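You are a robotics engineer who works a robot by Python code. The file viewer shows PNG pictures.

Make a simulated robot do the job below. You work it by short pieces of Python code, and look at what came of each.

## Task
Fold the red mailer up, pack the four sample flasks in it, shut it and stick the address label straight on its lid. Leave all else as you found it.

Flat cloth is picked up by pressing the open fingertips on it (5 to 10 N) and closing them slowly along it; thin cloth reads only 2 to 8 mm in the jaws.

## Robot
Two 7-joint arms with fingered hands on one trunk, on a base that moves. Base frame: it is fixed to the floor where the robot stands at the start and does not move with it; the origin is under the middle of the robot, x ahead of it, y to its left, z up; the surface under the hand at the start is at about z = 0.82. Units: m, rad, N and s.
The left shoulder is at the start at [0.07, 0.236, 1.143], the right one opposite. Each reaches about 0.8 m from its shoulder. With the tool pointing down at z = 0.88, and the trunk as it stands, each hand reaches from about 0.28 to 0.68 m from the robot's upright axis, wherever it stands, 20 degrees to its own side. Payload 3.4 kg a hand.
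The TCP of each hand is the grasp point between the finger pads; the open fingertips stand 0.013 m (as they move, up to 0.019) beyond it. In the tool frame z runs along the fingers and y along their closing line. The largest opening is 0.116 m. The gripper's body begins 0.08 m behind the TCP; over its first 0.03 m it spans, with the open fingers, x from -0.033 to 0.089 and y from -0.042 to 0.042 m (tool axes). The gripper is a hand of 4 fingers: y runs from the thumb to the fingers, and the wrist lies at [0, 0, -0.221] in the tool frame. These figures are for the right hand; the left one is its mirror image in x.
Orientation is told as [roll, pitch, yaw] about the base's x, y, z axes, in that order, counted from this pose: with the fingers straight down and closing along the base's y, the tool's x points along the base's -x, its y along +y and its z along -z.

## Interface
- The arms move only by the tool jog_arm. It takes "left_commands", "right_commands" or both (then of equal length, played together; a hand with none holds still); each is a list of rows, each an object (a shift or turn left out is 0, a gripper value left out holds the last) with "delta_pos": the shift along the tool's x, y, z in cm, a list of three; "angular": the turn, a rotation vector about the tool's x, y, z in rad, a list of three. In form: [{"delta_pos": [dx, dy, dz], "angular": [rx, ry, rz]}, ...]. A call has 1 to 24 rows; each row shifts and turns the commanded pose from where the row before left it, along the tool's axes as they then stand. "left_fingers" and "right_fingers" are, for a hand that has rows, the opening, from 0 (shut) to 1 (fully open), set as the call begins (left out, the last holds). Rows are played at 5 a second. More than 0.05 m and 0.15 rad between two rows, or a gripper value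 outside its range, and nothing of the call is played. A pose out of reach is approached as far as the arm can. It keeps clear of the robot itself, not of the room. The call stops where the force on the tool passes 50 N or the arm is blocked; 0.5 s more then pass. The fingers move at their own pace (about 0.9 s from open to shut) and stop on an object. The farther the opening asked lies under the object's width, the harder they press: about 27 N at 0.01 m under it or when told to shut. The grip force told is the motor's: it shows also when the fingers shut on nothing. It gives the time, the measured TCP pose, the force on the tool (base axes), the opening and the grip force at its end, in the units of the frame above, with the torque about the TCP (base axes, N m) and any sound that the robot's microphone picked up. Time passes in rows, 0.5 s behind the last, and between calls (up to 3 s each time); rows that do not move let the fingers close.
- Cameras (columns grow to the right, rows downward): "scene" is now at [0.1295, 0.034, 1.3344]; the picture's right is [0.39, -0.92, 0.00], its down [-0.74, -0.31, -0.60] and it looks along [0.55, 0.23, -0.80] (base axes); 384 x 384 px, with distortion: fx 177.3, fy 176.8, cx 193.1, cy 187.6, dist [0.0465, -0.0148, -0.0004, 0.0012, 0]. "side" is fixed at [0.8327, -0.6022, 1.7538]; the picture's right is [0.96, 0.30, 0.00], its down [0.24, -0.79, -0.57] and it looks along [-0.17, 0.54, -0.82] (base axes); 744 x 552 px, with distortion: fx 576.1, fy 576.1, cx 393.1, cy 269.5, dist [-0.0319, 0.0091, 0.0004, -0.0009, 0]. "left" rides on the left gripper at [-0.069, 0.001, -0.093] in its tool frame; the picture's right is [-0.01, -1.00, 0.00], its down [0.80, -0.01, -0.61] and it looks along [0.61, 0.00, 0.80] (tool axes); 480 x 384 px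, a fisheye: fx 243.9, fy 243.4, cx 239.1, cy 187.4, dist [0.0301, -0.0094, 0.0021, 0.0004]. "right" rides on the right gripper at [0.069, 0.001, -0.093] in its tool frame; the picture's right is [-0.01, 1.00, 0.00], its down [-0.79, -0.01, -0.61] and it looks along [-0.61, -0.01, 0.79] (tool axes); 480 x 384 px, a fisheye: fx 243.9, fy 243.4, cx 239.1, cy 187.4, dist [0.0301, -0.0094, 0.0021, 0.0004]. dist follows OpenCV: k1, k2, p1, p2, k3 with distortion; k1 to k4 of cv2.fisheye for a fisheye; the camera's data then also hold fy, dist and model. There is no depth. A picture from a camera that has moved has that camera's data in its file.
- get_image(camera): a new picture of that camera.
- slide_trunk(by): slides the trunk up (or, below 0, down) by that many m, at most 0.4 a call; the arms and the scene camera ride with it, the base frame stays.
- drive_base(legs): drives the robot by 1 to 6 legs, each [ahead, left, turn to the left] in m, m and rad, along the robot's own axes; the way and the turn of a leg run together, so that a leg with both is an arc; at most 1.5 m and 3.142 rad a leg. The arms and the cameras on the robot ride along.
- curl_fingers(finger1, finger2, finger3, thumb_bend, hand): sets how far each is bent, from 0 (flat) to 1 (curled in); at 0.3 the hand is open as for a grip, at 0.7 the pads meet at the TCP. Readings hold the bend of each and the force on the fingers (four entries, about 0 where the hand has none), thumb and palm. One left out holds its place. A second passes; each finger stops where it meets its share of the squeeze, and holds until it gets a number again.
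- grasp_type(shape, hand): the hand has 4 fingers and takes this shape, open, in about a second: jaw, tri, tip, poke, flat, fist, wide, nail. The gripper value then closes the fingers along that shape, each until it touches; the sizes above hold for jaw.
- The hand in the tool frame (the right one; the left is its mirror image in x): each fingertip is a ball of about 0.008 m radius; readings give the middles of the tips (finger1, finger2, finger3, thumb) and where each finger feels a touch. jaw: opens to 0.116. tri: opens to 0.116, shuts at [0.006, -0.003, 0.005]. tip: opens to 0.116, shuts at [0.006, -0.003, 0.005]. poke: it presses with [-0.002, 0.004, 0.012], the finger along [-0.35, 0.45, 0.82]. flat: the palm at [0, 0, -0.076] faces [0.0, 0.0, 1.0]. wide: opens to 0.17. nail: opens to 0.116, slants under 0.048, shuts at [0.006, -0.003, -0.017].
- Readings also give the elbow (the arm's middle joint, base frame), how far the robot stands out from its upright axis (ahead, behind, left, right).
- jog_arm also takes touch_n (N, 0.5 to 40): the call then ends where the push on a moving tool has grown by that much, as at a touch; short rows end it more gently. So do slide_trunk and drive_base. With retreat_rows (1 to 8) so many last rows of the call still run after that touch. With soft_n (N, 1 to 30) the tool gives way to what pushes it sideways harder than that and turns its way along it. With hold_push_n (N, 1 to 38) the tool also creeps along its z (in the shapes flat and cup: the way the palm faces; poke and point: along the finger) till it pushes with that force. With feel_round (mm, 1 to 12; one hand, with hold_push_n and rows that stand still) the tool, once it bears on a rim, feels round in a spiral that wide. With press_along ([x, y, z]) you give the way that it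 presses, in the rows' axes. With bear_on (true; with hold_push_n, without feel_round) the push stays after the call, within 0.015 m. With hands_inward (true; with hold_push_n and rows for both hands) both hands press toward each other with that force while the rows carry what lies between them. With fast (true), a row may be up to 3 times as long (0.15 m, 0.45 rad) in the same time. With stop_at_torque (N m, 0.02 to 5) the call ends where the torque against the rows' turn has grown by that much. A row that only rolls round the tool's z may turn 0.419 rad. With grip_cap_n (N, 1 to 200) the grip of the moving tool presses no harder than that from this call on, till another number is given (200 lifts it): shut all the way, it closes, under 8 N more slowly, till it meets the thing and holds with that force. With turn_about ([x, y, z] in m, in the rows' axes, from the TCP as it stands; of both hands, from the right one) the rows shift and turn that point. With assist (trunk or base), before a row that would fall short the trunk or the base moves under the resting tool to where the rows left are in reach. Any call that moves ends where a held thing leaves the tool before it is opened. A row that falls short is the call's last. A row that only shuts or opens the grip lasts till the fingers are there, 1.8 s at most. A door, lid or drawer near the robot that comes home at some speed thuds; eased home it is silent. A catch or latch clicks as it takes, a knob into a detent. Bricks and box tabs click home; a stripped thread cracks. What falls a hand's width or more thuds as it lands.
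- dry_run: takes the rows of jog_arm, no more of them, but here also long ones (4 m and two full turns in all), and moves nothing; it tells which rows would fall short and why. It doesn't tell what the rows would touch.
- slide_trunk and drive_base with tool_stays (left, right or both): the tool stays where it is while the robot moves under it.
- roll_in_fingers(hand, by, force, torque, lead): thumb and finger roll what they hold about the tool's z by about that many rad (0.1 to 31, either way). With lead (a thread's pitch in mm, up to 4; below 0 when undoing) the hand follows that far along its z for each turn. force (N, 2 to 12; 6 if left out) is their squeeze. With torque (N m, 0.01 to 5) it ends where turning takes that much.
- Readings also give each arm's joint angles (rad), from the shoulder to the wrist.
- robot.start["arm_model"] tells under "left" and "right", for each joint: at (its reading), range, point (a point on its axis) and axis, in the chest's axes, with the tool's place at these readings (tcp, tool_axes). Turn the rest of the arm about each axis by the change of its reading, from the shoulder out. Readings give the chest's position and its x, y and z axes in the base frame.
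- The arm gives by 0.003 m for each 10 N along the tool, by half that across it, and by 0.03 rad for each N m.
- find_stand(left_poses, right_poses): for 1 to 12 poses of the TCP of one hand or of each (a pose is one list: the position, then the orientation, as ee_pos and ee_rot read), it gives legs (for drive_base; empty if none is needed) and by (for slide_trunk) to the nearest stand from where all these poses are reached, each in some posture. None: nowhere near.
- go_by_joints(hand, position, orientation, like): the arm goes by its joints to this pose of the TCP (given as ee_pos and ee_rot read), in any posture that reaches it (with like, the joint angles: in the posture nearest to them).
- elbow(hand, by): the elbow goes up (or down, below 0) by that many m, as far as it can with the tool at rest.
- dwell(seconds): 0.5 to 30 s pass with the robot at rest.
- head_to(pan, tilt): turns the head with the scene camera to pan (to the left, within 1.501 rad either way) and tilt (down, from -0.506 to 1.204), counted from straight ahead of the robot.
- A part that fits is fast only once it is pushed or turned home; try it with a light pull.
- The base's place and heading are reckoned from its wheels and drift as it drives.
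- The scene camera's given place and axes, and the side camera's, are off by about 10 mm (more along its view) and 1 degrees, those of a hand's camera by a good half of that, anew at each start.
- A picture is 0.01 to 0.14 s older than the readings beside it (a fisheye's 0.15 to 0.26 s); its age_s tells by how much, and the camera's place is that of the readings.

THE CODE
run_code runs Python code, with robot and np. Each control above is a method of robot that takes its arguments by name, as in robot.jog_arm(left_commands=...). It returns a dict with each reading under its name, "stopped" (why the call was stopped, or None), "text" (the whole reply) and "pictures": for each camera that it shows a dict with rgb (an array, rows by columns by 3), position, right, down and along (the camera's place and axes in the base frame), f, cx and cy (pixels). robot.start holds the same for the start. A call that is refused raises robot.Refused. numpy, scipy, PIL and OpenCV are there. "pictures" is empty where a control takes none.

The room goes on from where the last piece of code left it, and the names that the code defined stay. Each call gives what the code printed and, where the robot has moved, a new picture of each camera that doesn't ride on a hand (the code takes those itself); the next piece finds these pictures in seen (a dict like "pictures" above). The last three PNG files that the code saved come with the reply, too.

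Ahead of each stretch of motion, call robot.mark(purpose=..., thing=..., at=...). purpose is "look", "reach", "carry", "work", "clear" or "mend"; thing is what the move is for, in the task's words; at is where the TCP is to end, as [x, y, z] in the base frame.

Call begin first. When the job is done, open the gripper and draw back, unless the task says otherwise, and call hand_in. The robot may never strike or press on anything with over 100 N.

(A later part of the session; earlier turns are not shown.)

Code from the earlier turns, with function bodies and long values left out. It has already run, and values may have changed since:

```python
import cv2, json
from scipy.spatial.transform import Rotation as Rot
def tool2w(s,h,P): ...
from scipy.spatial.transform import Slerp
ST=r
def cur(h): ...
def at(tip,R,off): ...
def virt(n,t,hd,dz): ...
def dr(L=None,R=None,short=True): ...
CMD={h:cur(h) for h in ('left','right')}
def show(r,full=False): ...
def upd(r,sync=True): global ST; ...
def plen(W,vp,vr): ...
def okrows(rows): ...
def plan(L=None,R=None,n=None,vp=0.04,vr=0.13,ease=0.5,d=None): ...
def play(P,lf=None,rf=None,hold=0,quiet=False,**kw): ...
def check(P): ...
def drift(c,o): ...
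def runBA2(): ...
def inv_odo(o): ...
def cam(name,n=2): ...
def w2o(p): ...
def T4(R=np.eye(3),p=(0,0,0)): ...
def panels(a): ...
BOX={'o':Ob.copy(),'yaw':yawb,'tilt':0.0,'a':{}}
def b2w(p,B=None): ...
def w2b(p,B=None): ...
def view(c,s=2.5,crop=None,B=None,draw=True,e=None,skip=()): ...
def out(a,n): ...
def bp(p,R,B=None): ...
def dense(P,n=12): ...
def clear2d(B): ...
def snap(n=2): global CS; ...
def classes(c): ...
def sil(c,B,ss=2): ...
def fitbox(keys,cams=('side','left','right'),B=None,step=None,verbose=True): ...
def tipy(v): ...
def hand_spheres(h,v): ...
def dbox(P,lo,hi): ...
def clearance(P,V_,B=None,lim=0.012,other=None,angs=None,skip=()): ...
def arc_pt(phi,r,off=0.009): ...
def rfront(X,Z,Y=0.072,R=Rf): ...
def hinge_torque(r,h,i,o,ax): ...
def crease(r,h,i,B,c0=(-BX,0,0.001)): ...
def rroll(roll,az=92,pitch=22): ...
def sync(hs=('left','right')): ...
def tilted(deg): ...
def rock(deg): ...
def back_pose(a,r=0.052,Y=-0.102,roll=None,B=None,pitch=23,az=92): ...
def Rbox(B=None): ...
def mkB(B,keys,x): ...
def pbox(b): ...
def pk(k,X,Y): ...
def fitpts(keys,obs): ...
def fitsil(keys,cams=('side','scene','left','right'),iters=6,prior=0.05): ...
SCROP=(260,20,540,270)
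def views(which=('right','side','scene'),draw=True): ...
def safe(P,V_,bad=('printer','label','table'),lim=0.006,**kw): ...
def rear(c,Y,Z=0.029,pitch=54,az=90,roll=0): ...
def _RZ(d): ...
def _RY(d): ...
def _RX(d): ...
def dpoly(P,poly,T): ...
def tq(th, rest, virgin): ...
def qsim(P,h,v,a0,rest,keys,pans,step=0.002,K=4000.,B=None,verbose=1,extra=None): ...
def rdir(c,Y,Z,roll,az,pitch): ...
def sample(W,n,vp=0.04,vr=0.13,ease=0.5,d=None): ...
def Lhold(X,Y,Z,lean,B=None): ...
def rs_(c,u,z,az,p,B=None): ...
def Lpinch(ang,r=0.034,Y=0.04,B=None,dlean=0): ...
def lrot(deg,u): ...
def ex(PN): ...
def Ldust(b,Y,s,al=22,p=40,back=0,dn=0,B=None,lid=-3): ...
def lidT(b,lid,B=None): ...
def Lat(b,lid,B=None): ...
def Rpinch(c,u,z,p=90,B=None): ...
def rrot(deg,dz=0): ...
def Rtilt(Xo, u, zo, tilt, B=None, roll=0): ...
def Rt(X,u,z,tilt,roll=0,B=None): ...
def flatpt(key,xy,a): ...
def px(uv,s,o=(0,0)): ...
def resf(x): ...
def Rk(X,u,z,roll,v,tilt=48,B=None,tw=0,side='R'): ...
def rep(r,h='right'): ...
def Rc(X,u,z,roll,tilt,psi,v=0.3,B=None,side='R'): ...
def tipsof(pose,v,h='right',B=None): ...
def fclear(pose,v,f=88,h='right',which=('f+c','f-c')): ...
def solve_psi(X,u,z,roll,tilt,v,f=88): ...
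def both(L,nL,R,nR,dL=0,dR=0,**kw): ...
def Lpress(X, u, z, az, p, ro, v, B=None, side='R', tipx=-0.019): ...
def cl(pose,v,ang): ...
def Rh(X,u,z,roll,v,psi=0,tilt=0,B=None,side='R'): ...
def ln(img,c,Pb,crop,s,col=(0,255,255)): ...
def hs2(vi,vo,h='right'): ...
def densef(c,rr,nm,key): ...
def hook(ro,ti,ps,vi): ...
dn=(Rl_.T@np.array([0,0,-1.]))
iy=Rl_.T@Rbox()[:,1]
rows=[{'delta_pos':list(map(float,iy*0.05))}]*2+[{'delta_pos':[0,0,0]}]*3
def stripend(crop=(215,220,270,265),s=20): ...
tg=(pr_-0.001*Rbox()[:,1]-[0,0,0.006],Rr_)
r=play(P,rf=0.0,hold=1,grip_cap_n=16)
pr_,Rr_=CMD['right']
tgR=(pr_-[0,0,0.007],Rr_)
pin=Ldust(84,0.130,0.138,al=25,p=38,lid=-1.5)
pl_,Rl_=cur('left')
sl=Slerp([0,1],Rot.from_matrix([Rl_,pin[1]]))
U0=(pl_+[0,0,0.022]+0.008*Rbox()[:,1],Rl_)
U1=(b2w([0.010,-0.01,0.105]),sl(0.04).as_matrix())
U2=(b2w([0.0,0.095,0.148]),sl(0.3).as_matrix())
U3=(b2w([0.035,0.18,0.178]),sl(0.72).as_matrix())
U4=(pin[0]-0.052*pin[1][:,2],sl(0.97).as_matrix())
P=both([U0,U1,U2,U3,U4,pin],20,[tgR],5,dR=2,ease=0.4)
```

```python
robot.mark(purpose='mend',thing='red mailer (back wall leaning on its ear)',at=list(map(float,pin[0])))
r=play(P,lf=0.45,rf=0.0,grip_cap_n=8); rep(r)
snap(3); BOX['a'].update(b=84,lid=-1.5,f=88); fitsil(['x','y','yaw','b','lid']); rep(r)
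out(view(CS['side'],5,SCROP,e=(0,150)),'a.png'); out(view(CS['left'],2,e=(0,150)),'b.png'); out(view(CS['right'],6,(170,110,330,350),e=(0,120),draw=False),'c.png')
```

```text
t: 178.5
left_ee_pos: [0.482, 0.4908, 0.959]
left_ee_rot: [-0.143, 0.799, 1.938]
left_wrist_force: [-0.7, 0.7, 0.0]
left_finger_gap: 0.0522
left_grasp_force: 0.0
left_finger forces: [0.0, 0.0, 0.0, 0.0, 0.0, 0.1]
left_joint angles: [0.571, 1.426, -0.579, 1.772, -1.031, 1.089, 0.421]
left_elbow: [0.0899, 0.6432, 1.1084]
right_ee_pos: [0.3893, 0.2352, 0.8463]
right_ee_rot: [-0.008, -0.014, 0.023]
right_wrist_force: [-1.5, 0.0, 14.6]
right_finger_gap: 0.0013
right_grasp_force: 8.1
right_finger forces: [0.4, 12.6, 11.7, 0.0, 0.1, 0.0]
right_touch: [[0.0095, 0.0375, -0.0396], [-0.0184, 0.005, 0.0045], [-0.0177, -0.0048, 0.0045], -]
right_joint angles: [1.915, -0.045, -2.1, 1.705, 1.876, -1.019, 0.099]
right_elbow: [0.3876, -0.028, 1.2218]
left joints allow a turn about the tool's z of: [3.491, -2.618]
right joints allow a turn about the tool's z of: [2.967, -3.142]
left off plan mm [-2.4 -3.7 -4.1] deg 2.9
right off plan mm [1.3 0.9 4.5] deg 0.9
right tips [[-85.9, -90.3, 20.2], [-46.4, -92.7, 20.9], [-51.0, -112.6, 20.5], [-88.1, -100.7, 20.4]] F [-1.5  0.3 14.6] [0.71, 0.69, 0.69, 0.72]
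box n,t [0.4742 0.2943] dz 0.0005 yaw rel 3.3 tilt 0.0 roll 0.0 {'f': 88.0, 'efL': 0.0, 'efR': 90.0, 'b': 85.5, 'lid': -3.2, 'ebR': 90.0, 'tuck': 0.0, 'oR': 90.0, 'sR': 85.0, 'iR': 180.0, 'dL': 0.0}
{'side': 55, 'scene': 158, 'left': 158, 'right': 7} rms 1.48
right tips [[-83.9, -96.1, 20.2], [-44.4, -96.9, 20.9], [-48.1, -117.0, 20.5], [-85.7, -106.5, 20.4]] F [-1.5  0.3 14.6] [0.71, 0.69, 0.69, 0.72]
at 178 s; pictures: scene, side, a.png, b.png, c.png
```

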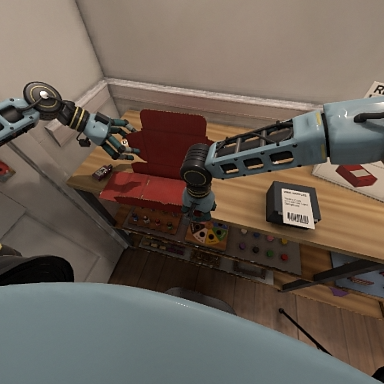

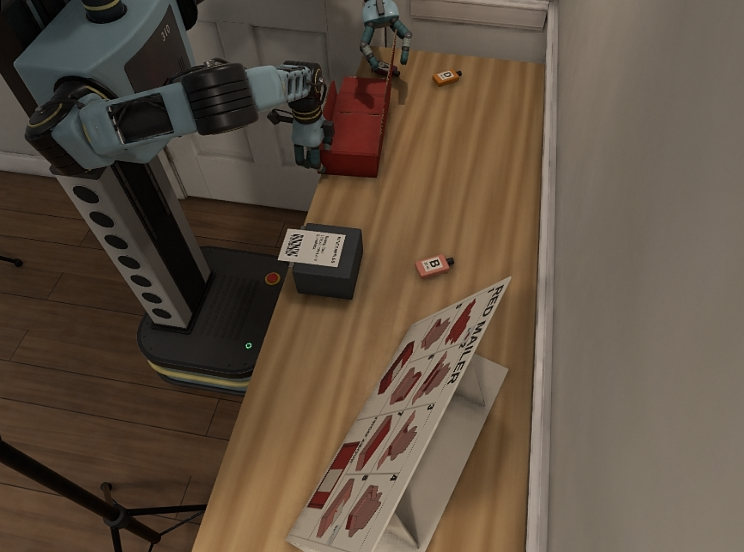

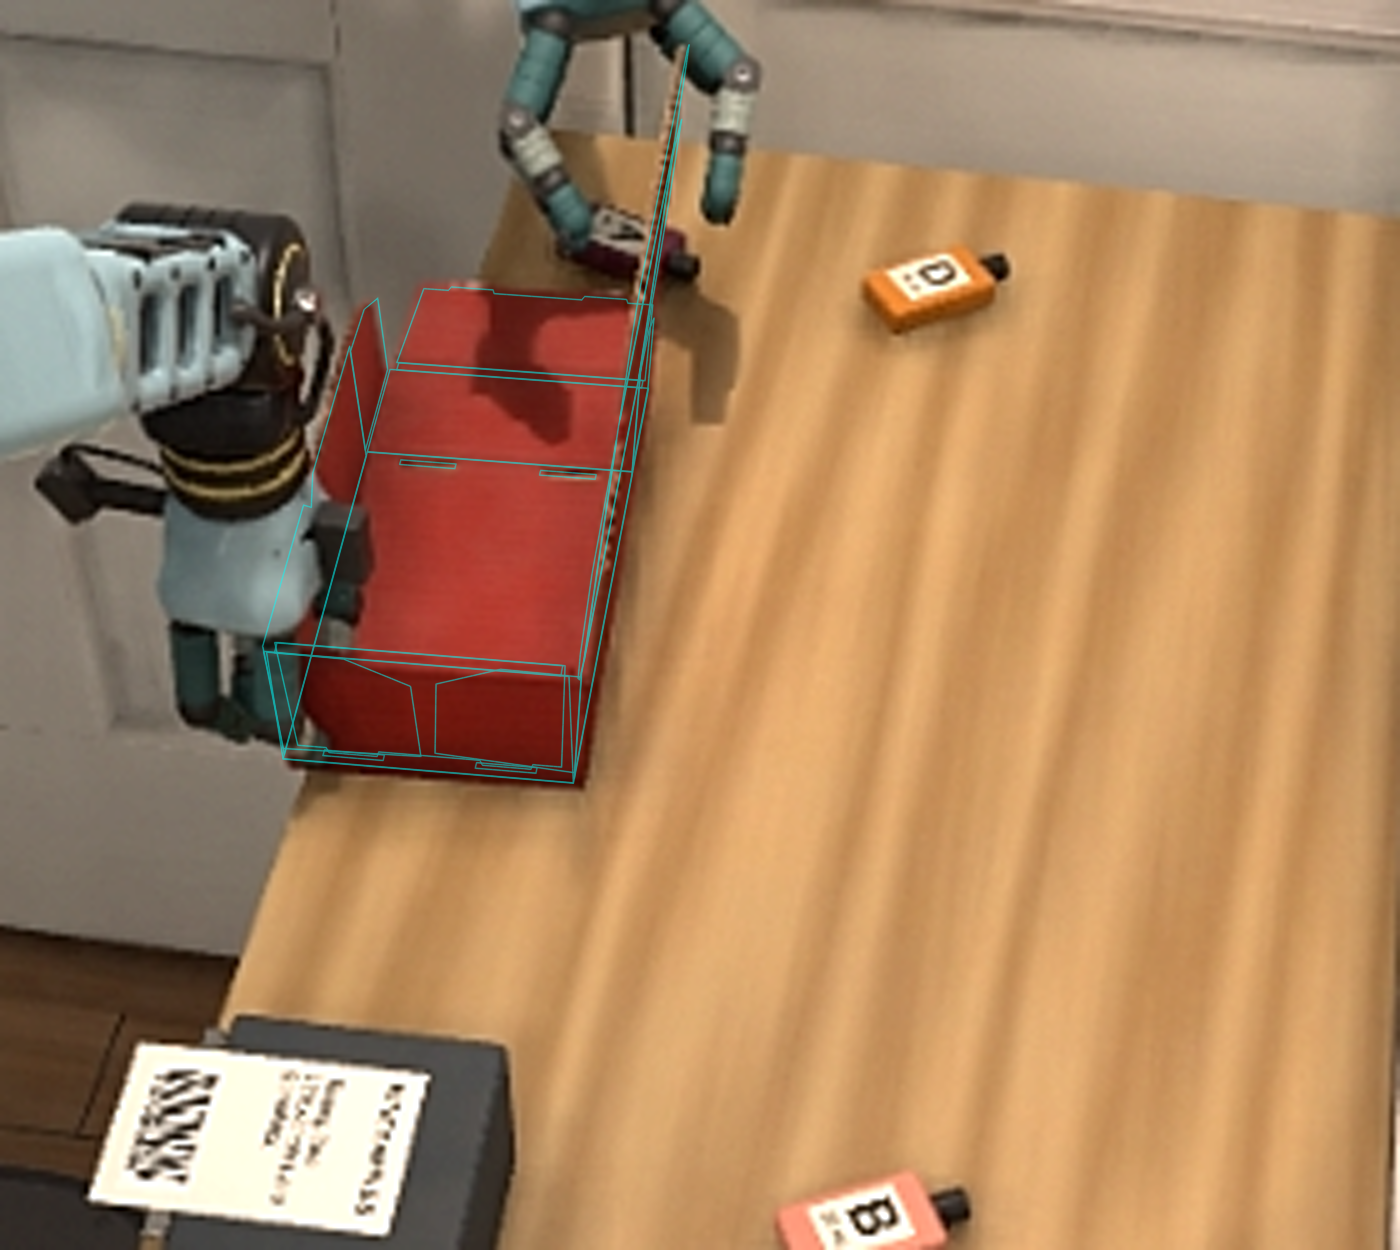

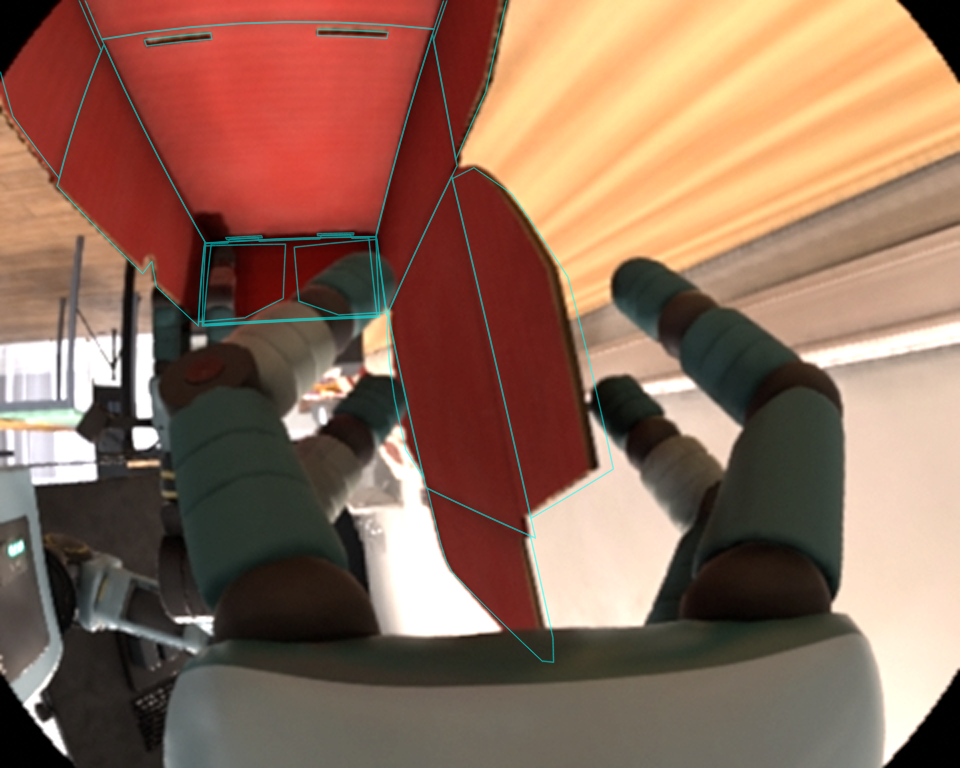

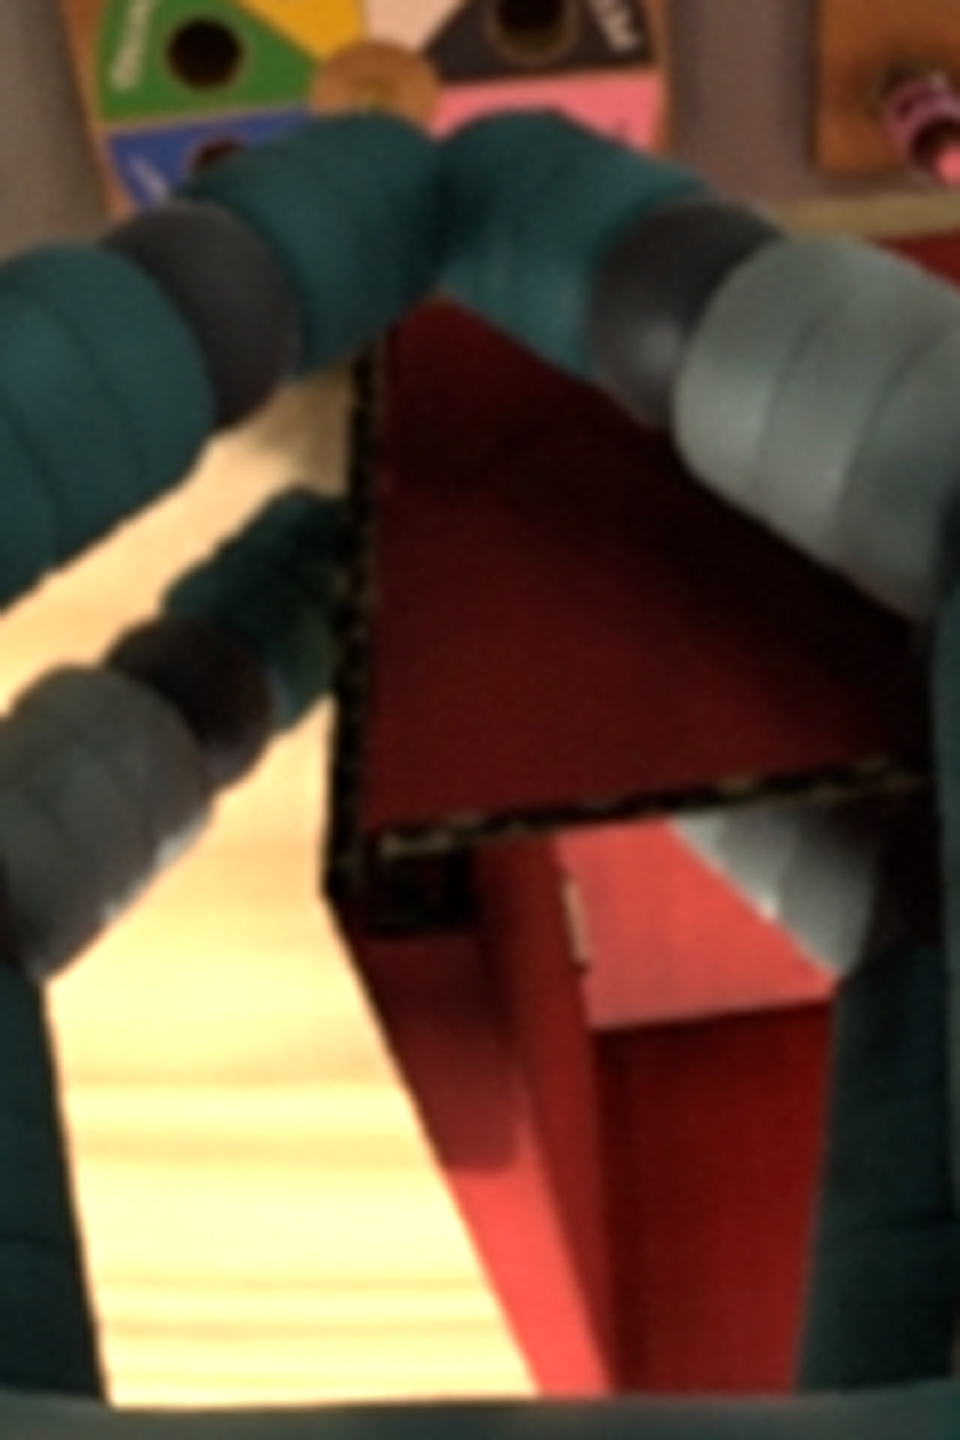

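```python
pin=Ldust(85,0.130,0.138,al=25,p=38,lid=-2.5)
robot.mark(purpose='work',thing='red mailer (back wall upright)',at=list(map(float,Ldust(90,0.130,0.138,al=25,p=38,lid=9)[0])))
P=plan(L=[pin],n=2,ease=0); r=play(P,lf=0.0,hold=1,grip_cap_n=18,quiet=True); print(r['left_finger forces'],r['stopped'])
H0=np.linalg.inv(lidT(85,-2.5))@T4(CMD['left'][1],CMD['left'][0])
P=plan(L=[Lat(87.5,3),Lat(90,9)],n=5,ease=0.4)
r=play(P,hold=2); rep(r)
snap(3); BOX['a'].update(b=89,lid=9); fitsil(['x','y','yaw','b','lid'])
out(view(CS['side'],5,SCROP,e=(0,150)),'a.png'); out(view(CS['left'],2,e=(0,150)),'b.png'); out(view(CS['right'],6,(170,110,330,350),e=(0,120),draw=False),'c.png')
```

```text
[0.0, 0.1, 0.1, 0.1, 0.0, 0.0] None
t: 181.2
left_ee_pos: [0.4615, 0.4847, 0.9578]
left_ee_rot: [-0.555, 0.803, 1.589]
left_wrist_force: [0.2, -0.7, -0.6]
left_mean force: [0.01, -0.86, -0.04]
left_finger_gap: 0.0063
left_grasp_force: 17.9
left_finger forces: [16.0, 13.0, 15.2, 0.0, 14.2, 0.0]
left_touch: [[-0.0184, 0.0001, 0.0048], [0.0186, -0.0028, 0.0044], [0.0187, -0.0074, 0.0016], [-0.0182, -0.0028, 0.0007]]
left_joint angles: [0.436, 1.73, -0.693, 1.97, -0.627, 0.675, -0.11]
left_elbow: [0.0513, 0.6412, 1.174]
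right_ee_pos: [0.3893, 0.235, 0.8461]
right_ee_rot: [-0.006, -0.017, 0.026]
right_wrist_force: [-1.6, 0.3, 14.9]
right_mean force: [-1.97, 0.45, 14.29]
right_finger_gap: 0.0013
right_grasp_force: 7.9
right_finger forces: [1.9, 12.8, 11.6, 0.0, 0.1, 0.0]
right_touch: [[0.0101, 0.0367, -0.0388], [-0.0204, 0.0051, 0.0051], [-0.0178, -0.005, 0.0033], -]
right_joint angles: [1.915, -0.044, -2.101, 1.705, 1.874, -1.018, 0.098]
right_elbow: [0.3876, -0.028, 1.2218]
left joints allow a turn about the tool's z of: [2.967, -4.189]
left off plan mm [-1.7 -5.3 -4.9] deg 2.6
right tips [[-84.0, -96.3, 19.9], [-45.3, -98.0, 19.6], [-48.1, -117.1, 20.4], [-85.7, -106.8, 20.1]] F [-1.9  0.8 14.3] [0.71, 0.69, 0.69, 0.72]
box n,t [0.4729 0.2939] dz 0.0005 yaw rel 4.6 tilt 0.0 roll 0.0 {'f': 88.0, 'efL': 0.0, 'efR': 90.0, 'b': 89.8, 'lid': 5.7, 'ebR': 90.0, 'tuck': 0.0, 'oR': 90.0, 'sR': 85.0, 'iR': 180.0, 'dL': 0.0}
{'side': 111, 'scene': 139, 'left': 112, 'right': 12} rms 1.70
at 181 s; pictures: scene, side, a.png, b.png, c.png
```

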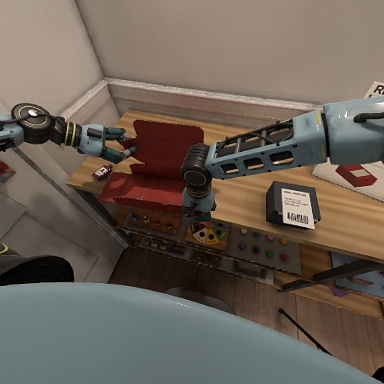

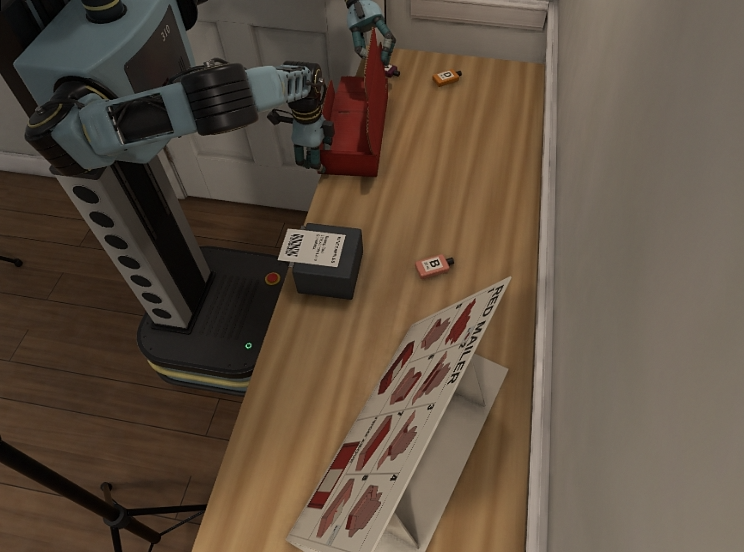

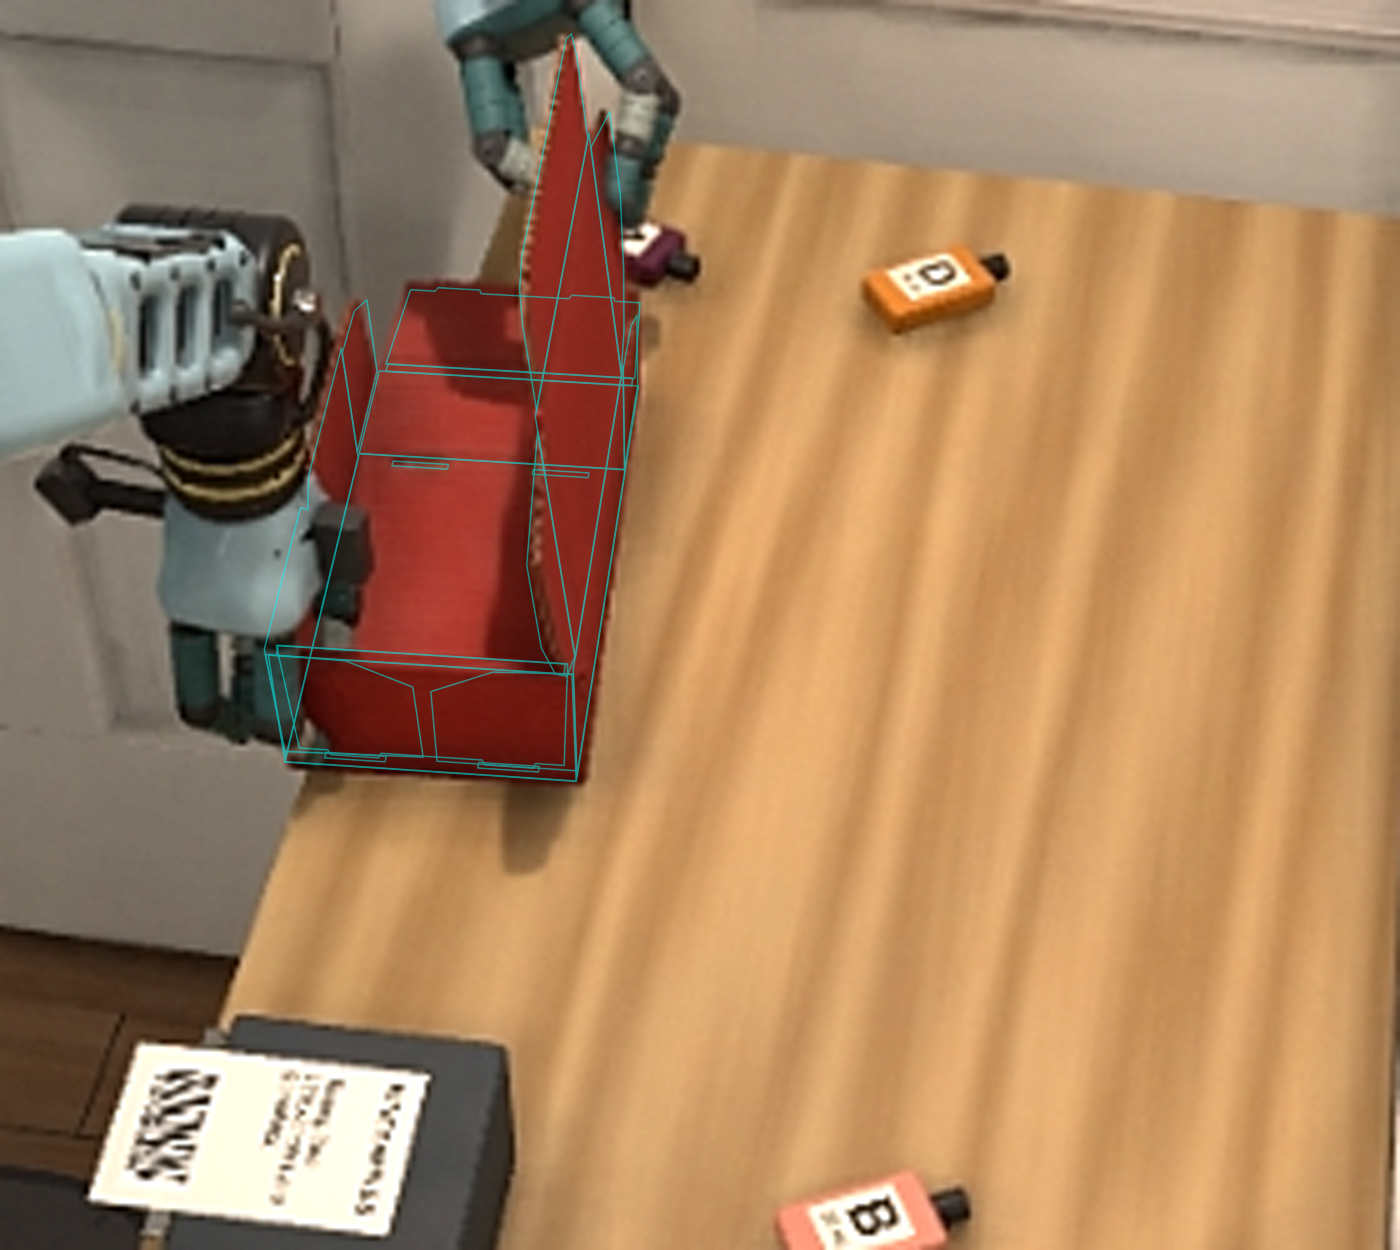

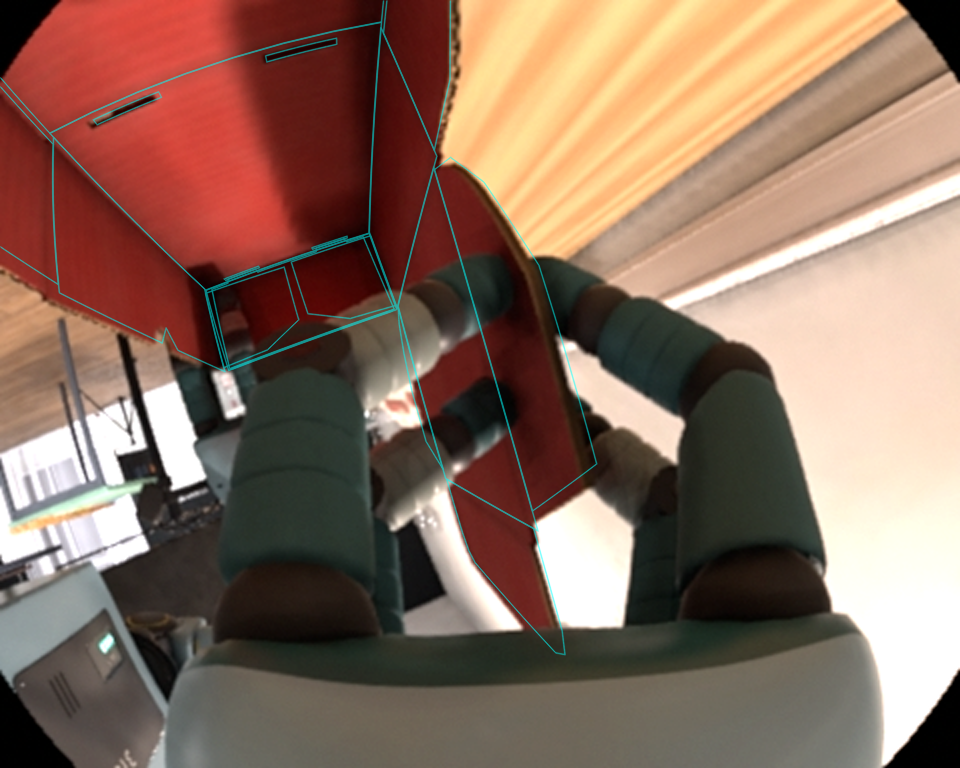

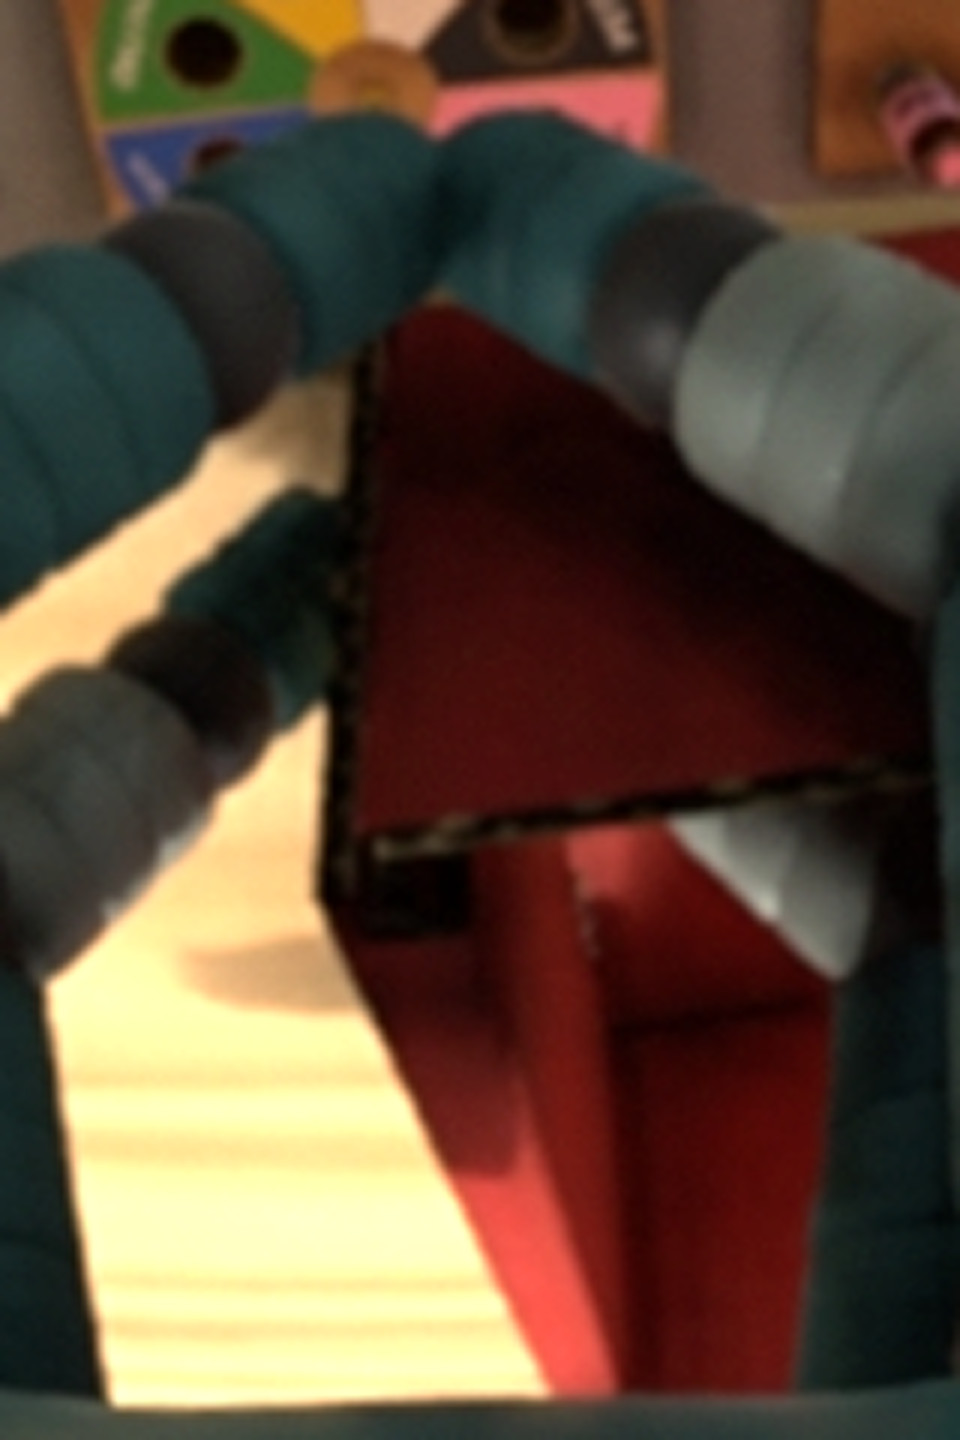

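```python
CMD['left']=cur('left')
pr_,Rr_=CMD['right']
tg=(pr_-[0,0,0.008],Rr_)
robot.mark(purpose='work',thing='red mailer (press the inner wall out and down)',at=list(map(float,tg[0])))
P=plan(R=[tg],n=4,ease=0); P['right']=[CMD['right']]+P['right']
r=play(P,rf=0.0,hold=2,grip_cap_n=200); rep(r)
snap(4); out(view(CS['right'],6,(170,110,330,350),e=(0,120),draw=False),'c.png'); out(stripend((215,240,270,285)),'b.png')
```

```text
t: 182.7
left_ee_pos: [0.4611, 0.4856, 0.9592]
left_ee_rot: [-0.555, 0.804, 1.588]
left_wrist_force: [0.7, -0.3, 0.1]
left_mean force: [0.05, -0.98, -0.13]
left_finger_gap: 0.0063
left_grasp_force: 18.1
left_finger forces: [16.1, 12.9, 15.1, 0.0, 14.0, 0.1]
left_touch: [[-0.0185, 0.0001, 0.0053], [0.0181, -0.003, 0.0037], [0.0189, -0.0073, 0.002], [-0.018, -0.0035, 0.0006]]
left_joint angles: [0.435, 1.724, -0.693, 1.965, -0.63, 0.679, -0.112]
left_elbow: [0.0503, 0.6408, 1.1727]
right_ee_pos: [0.3892, 0.2355, 0.844]
right_ee_rot: [-0.004, -0.025, 0.025]
right_wrist_force: [-2.0, -0.6, 32.3]
right_mean force: [-1.58, -1.13, 31.23]
right_finger_gap: 0.0026
right_grasp_force: 26.9
right_finger forces: [0.8, 35.3, 35.1, 0.0, 0.0, 0.1]
right_touch: [[0.0099, 0.0372, -0.0404], [-0.0185, 0.0051, 0.0035], [-0.0179, -0.0058, 0.004], -]
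right_joint angles: [1.911, -0.049, -2.105, 1.703, 1.861, -1.012, 0.106]
right_elbow: [0.3861, -0.0295, 1.2208]
right joints allow a turn about the tool's z of: [2.967, -3.142]
right off plan mm [ 1.2  1.2 10.2] deg 1.5
right tips [[-84.9, -93.4, 19.1], [-45.1, -96.1, 18.6], [-48.6, -114.1, 19.1], [-85.9, -103.5, 19.4]] F [-1.8 -0.8 31.2] [0.72, 0.7, 0.69, 0.74]
at 183 s; pictures: scene, side, c.png, b.png
```

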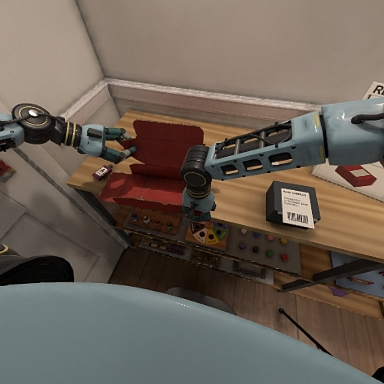

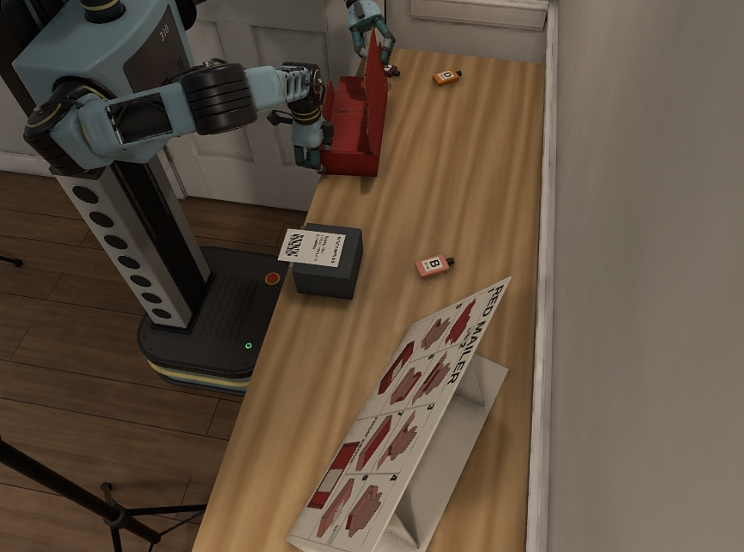

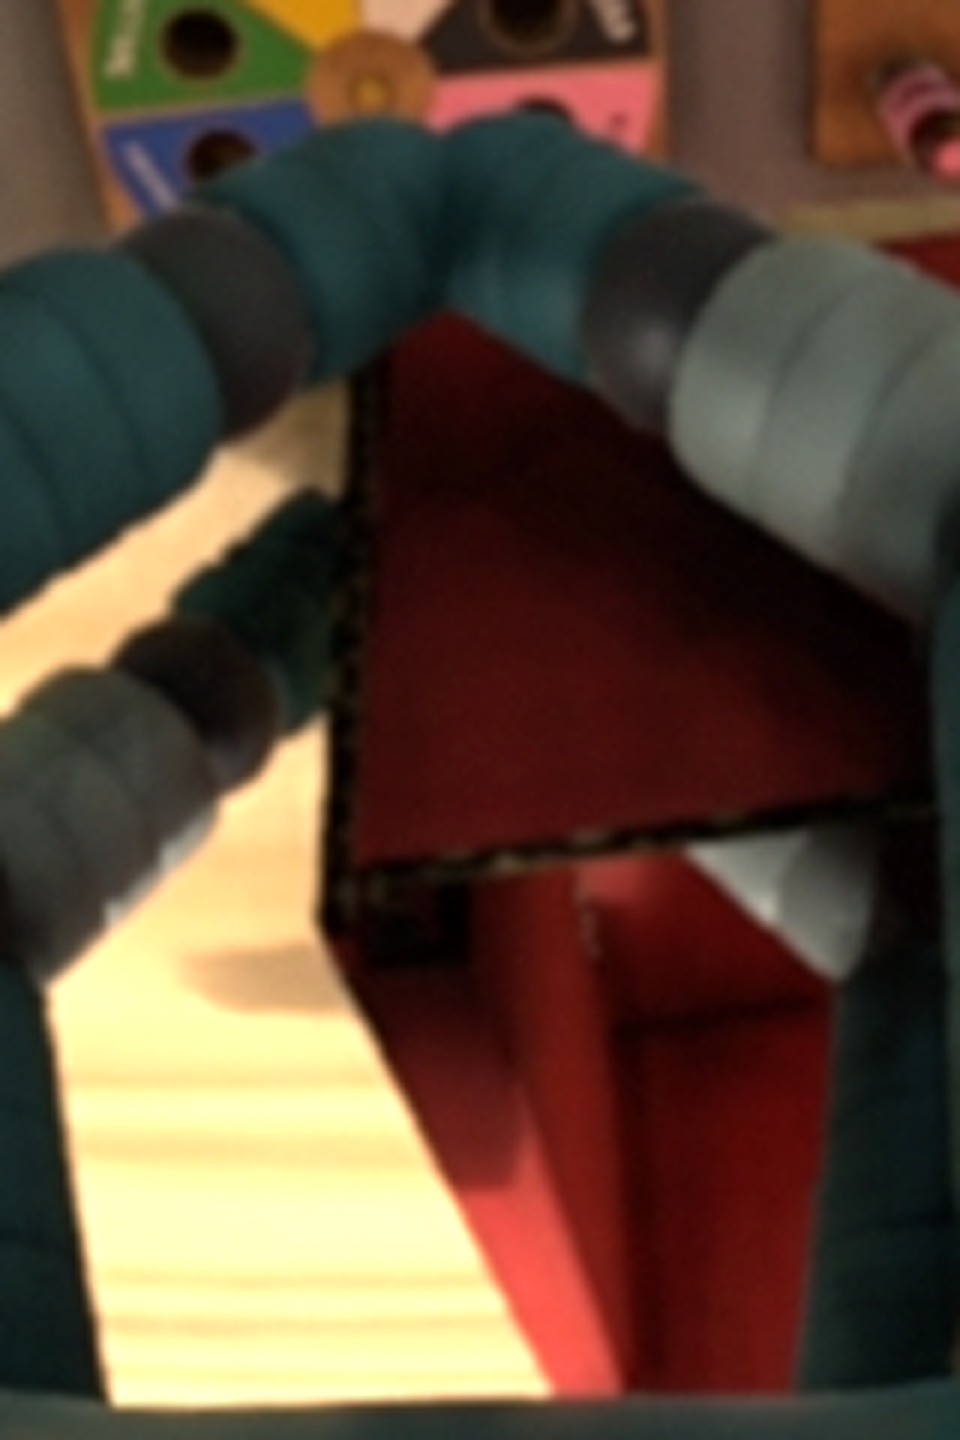

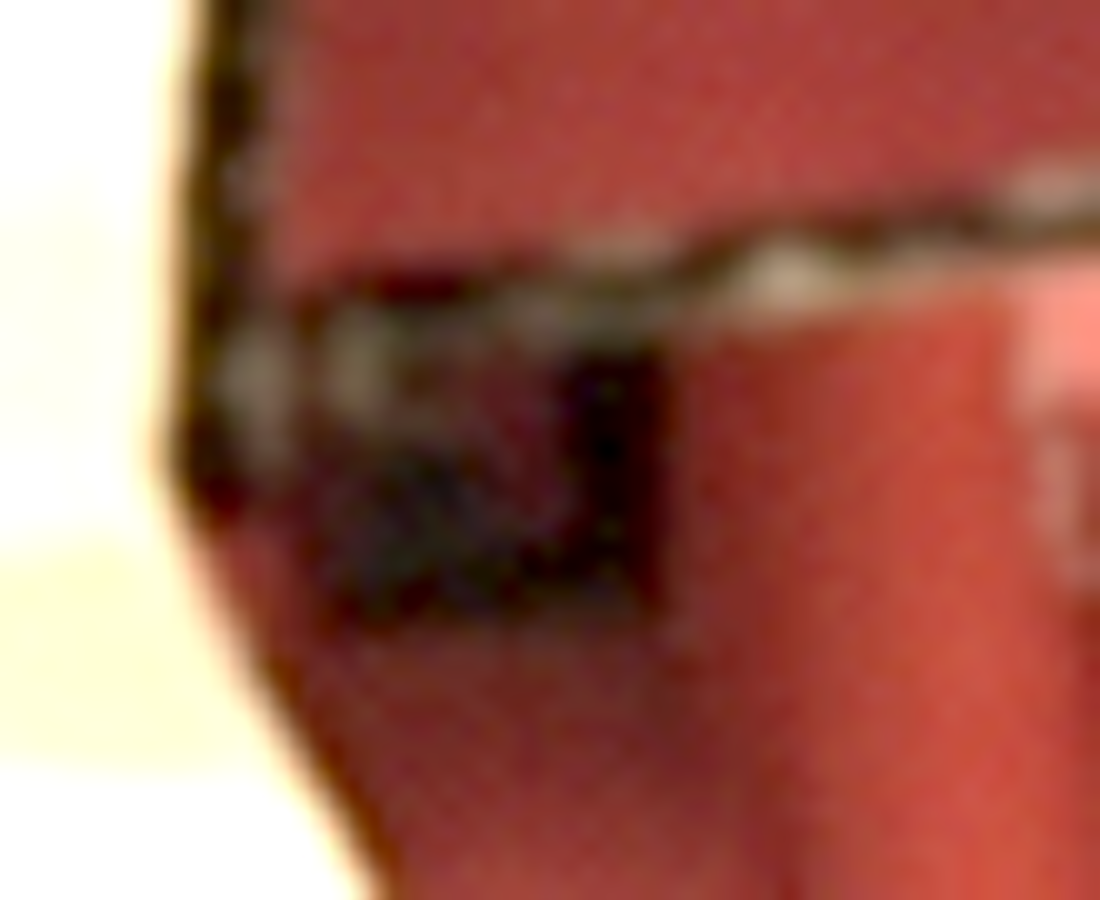

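```python
tp=w2b(tool2w(ST,'right',np.array(ST['right_fingertips']))); uc=-(tp[1,1]+tp[2,1])/2; print('wall centre',uc)
BOX['o']=BOX['o']-(uc-0.1037)*Rbox()[:,1]
pL,RLc=CMD['left']; vL=0.3
Rend=Lpress(0.01,0.1,0.088,-80,39,0,vL)[1]
sl=Slerp([0,1],Rot.from_matrix([RLc,Rend]))
V0=(pL-0.012*RLc[:,2]+0.008*Rbox()[:,0],Rot.from_rotvec(np.radians(5)*Rbox()[:,1]).as_matrix()@RLc)
V1=(pL-0.048*RLc[:,2]+0.014*Rbox()[:,0],Rot.from_rotvec(np.radians(5)*Rbox()[:,1]).as_matrix()@RLc)
V2=(b2w([0.022,0.172,0.172]),sl(0.28).as_matrix())
V3=(b2w([-0.003,0.09,0.145]),sl(0.7).as_matrix())
V4=(b2w([0.008,-0.025,0.10]),sl(0.97).as_matrix())
V5=Lpress(0.009,0.0995,0.082,-80,39,0,vL)
Rsave=CMD['right']; CMD['right']=cur('right')
P=plan(L=[V0,V1,V2,V3,V4,V5,Lpress(0.009,0.0965,0.062,-80,39,0,vL)],vp=0.02); check({'left':P['left']})
safe(P,{'left':vL,'right':0.04},angs=[dict(b=89,lid=-1)]*len(P['left']),show=0.012,skip=('oR','sR','iR','ebR'))
CMD['right']=Rsave
P=plan(L=[V0,V1,V2,V3,V4],n=14,ease=0.4)
robot.mark(purpose='reach',thing='red mailer (top of the right wall)',at=list(map(float,V4[0])))
r=play(P,lf=vL,grip_cap_n=200); rep(r)
snap(); BOX['a'].update(b=88,lid=-1); B_old=mkB(BOX,[],[]); fitsil(['x','y','yaw','b','lid']); rep(r)
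out(view(CS['side'],5,SCROP,e=(0,150)),'a.png'); out(view(CS['left'],2.5,e=(0,150)),'b.png')
```

```text
wall centre 0.10509471371534804
25 rows: every row is in reach
{'l dL:f-cmid': (0.0064, 0), 'l dL:f-ctip': (0.005, 0), 'l dL:f-omid': (0.0021, 0), 'l dL:f-otip': (0.0004, 2), 'hands': (0.0169, 22, 'f+cmid', 'lug'), 'l lid:lug': (0.0042, 24), 'l lid:f+otip': (0.0119, 23), 'l b:f+otip': (0.0116, 24), 'l efR:f+ctip': (0.011, 24), 'l lid:f+omid': (0.0118, 24)}
t: 187.2
left_ee_pos: [0.4488, 0.3255, 0.9212]
left_ee_rot: [0.879, 0.047, -2.794]
left_wrist_force: [-0.1, 0.9, 0.9]
left_finger_gap: 0.035
left_grasp_force: 0.1
left_finger forces: [0.0, 0.0, 0.0, 0.0, 0.0, 0.1]
left_joint angles: [-0.731, 2.149, 0.297, 2.098, -0.127, 0.421, 1.456]
left_elbow: [0.1747, 0.6067, 1.2416]
right_ee_pos: [0.3893, 0.2357, 0.8436]
right_ee_rot: [-0.005, -0.025, 0.025]
right_wrist_force: [-1.0, 0.2, 28.7]
right_finger_gap: 0.0026
right_grasp_force: 27.2
right_finger forces: [0.4, 35.3, 34.7, 0.0, 0.1, 0.0]
right_touch: [[0.0087, 0.0375, -0.0391], [-0.0189, 0.0044, 0.0036], [-0.0179, -0.0046, 0.0039], -]
right_joint angles: [1.911, -0.051, -2.105, 1.702, 1.861, -1.014, 0.108]
right_elbow: [0.3876, -0.026, 1.221]
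left joints allow a turn about the tool's z of: [5.061, -2.269]
left off plan mm [ 1.6  1.  -0.6] deg 0.2
right tips [[-84.8, -91.8, 18.7], [-45.0, -94.5, 18.2], [-48.5, -112.5, 18.7], [-85.7, -101.9, 19.0]] F [-0.9  0.4 28.7] [0.72, 0.7, 0.69, 0.74]
box n,t [0.4739 0.2948] dz 0.0005 yaw rel 5.2 tilt 0.0 roll 0.0 {'f': 88.0, 'efL': 0.0, 'efR': 90.0, 'b': 90.3, 'lid': -1.3, 'ebR': 90.0, 'tuck': 0.0, 'oR': 90.0, 'sR': 85.0, 'iR': 180.0, 'dL': 0.0}
{'side': 115, 'scene': 141, 'left': 61, 'right': 10} rms 1.54
right tips [[-86.8, -93.0, 18.7], [-47.1, -96.2, 18.2], [-50.8, -114.1, 18.7], [-87.9, -103.1, 19.0]] F [-0.9  0.4 28.7] [0.72, 0.7, 0.69, 0.74]
at 187 s; pictures: scene, side, a.png, b.png
```

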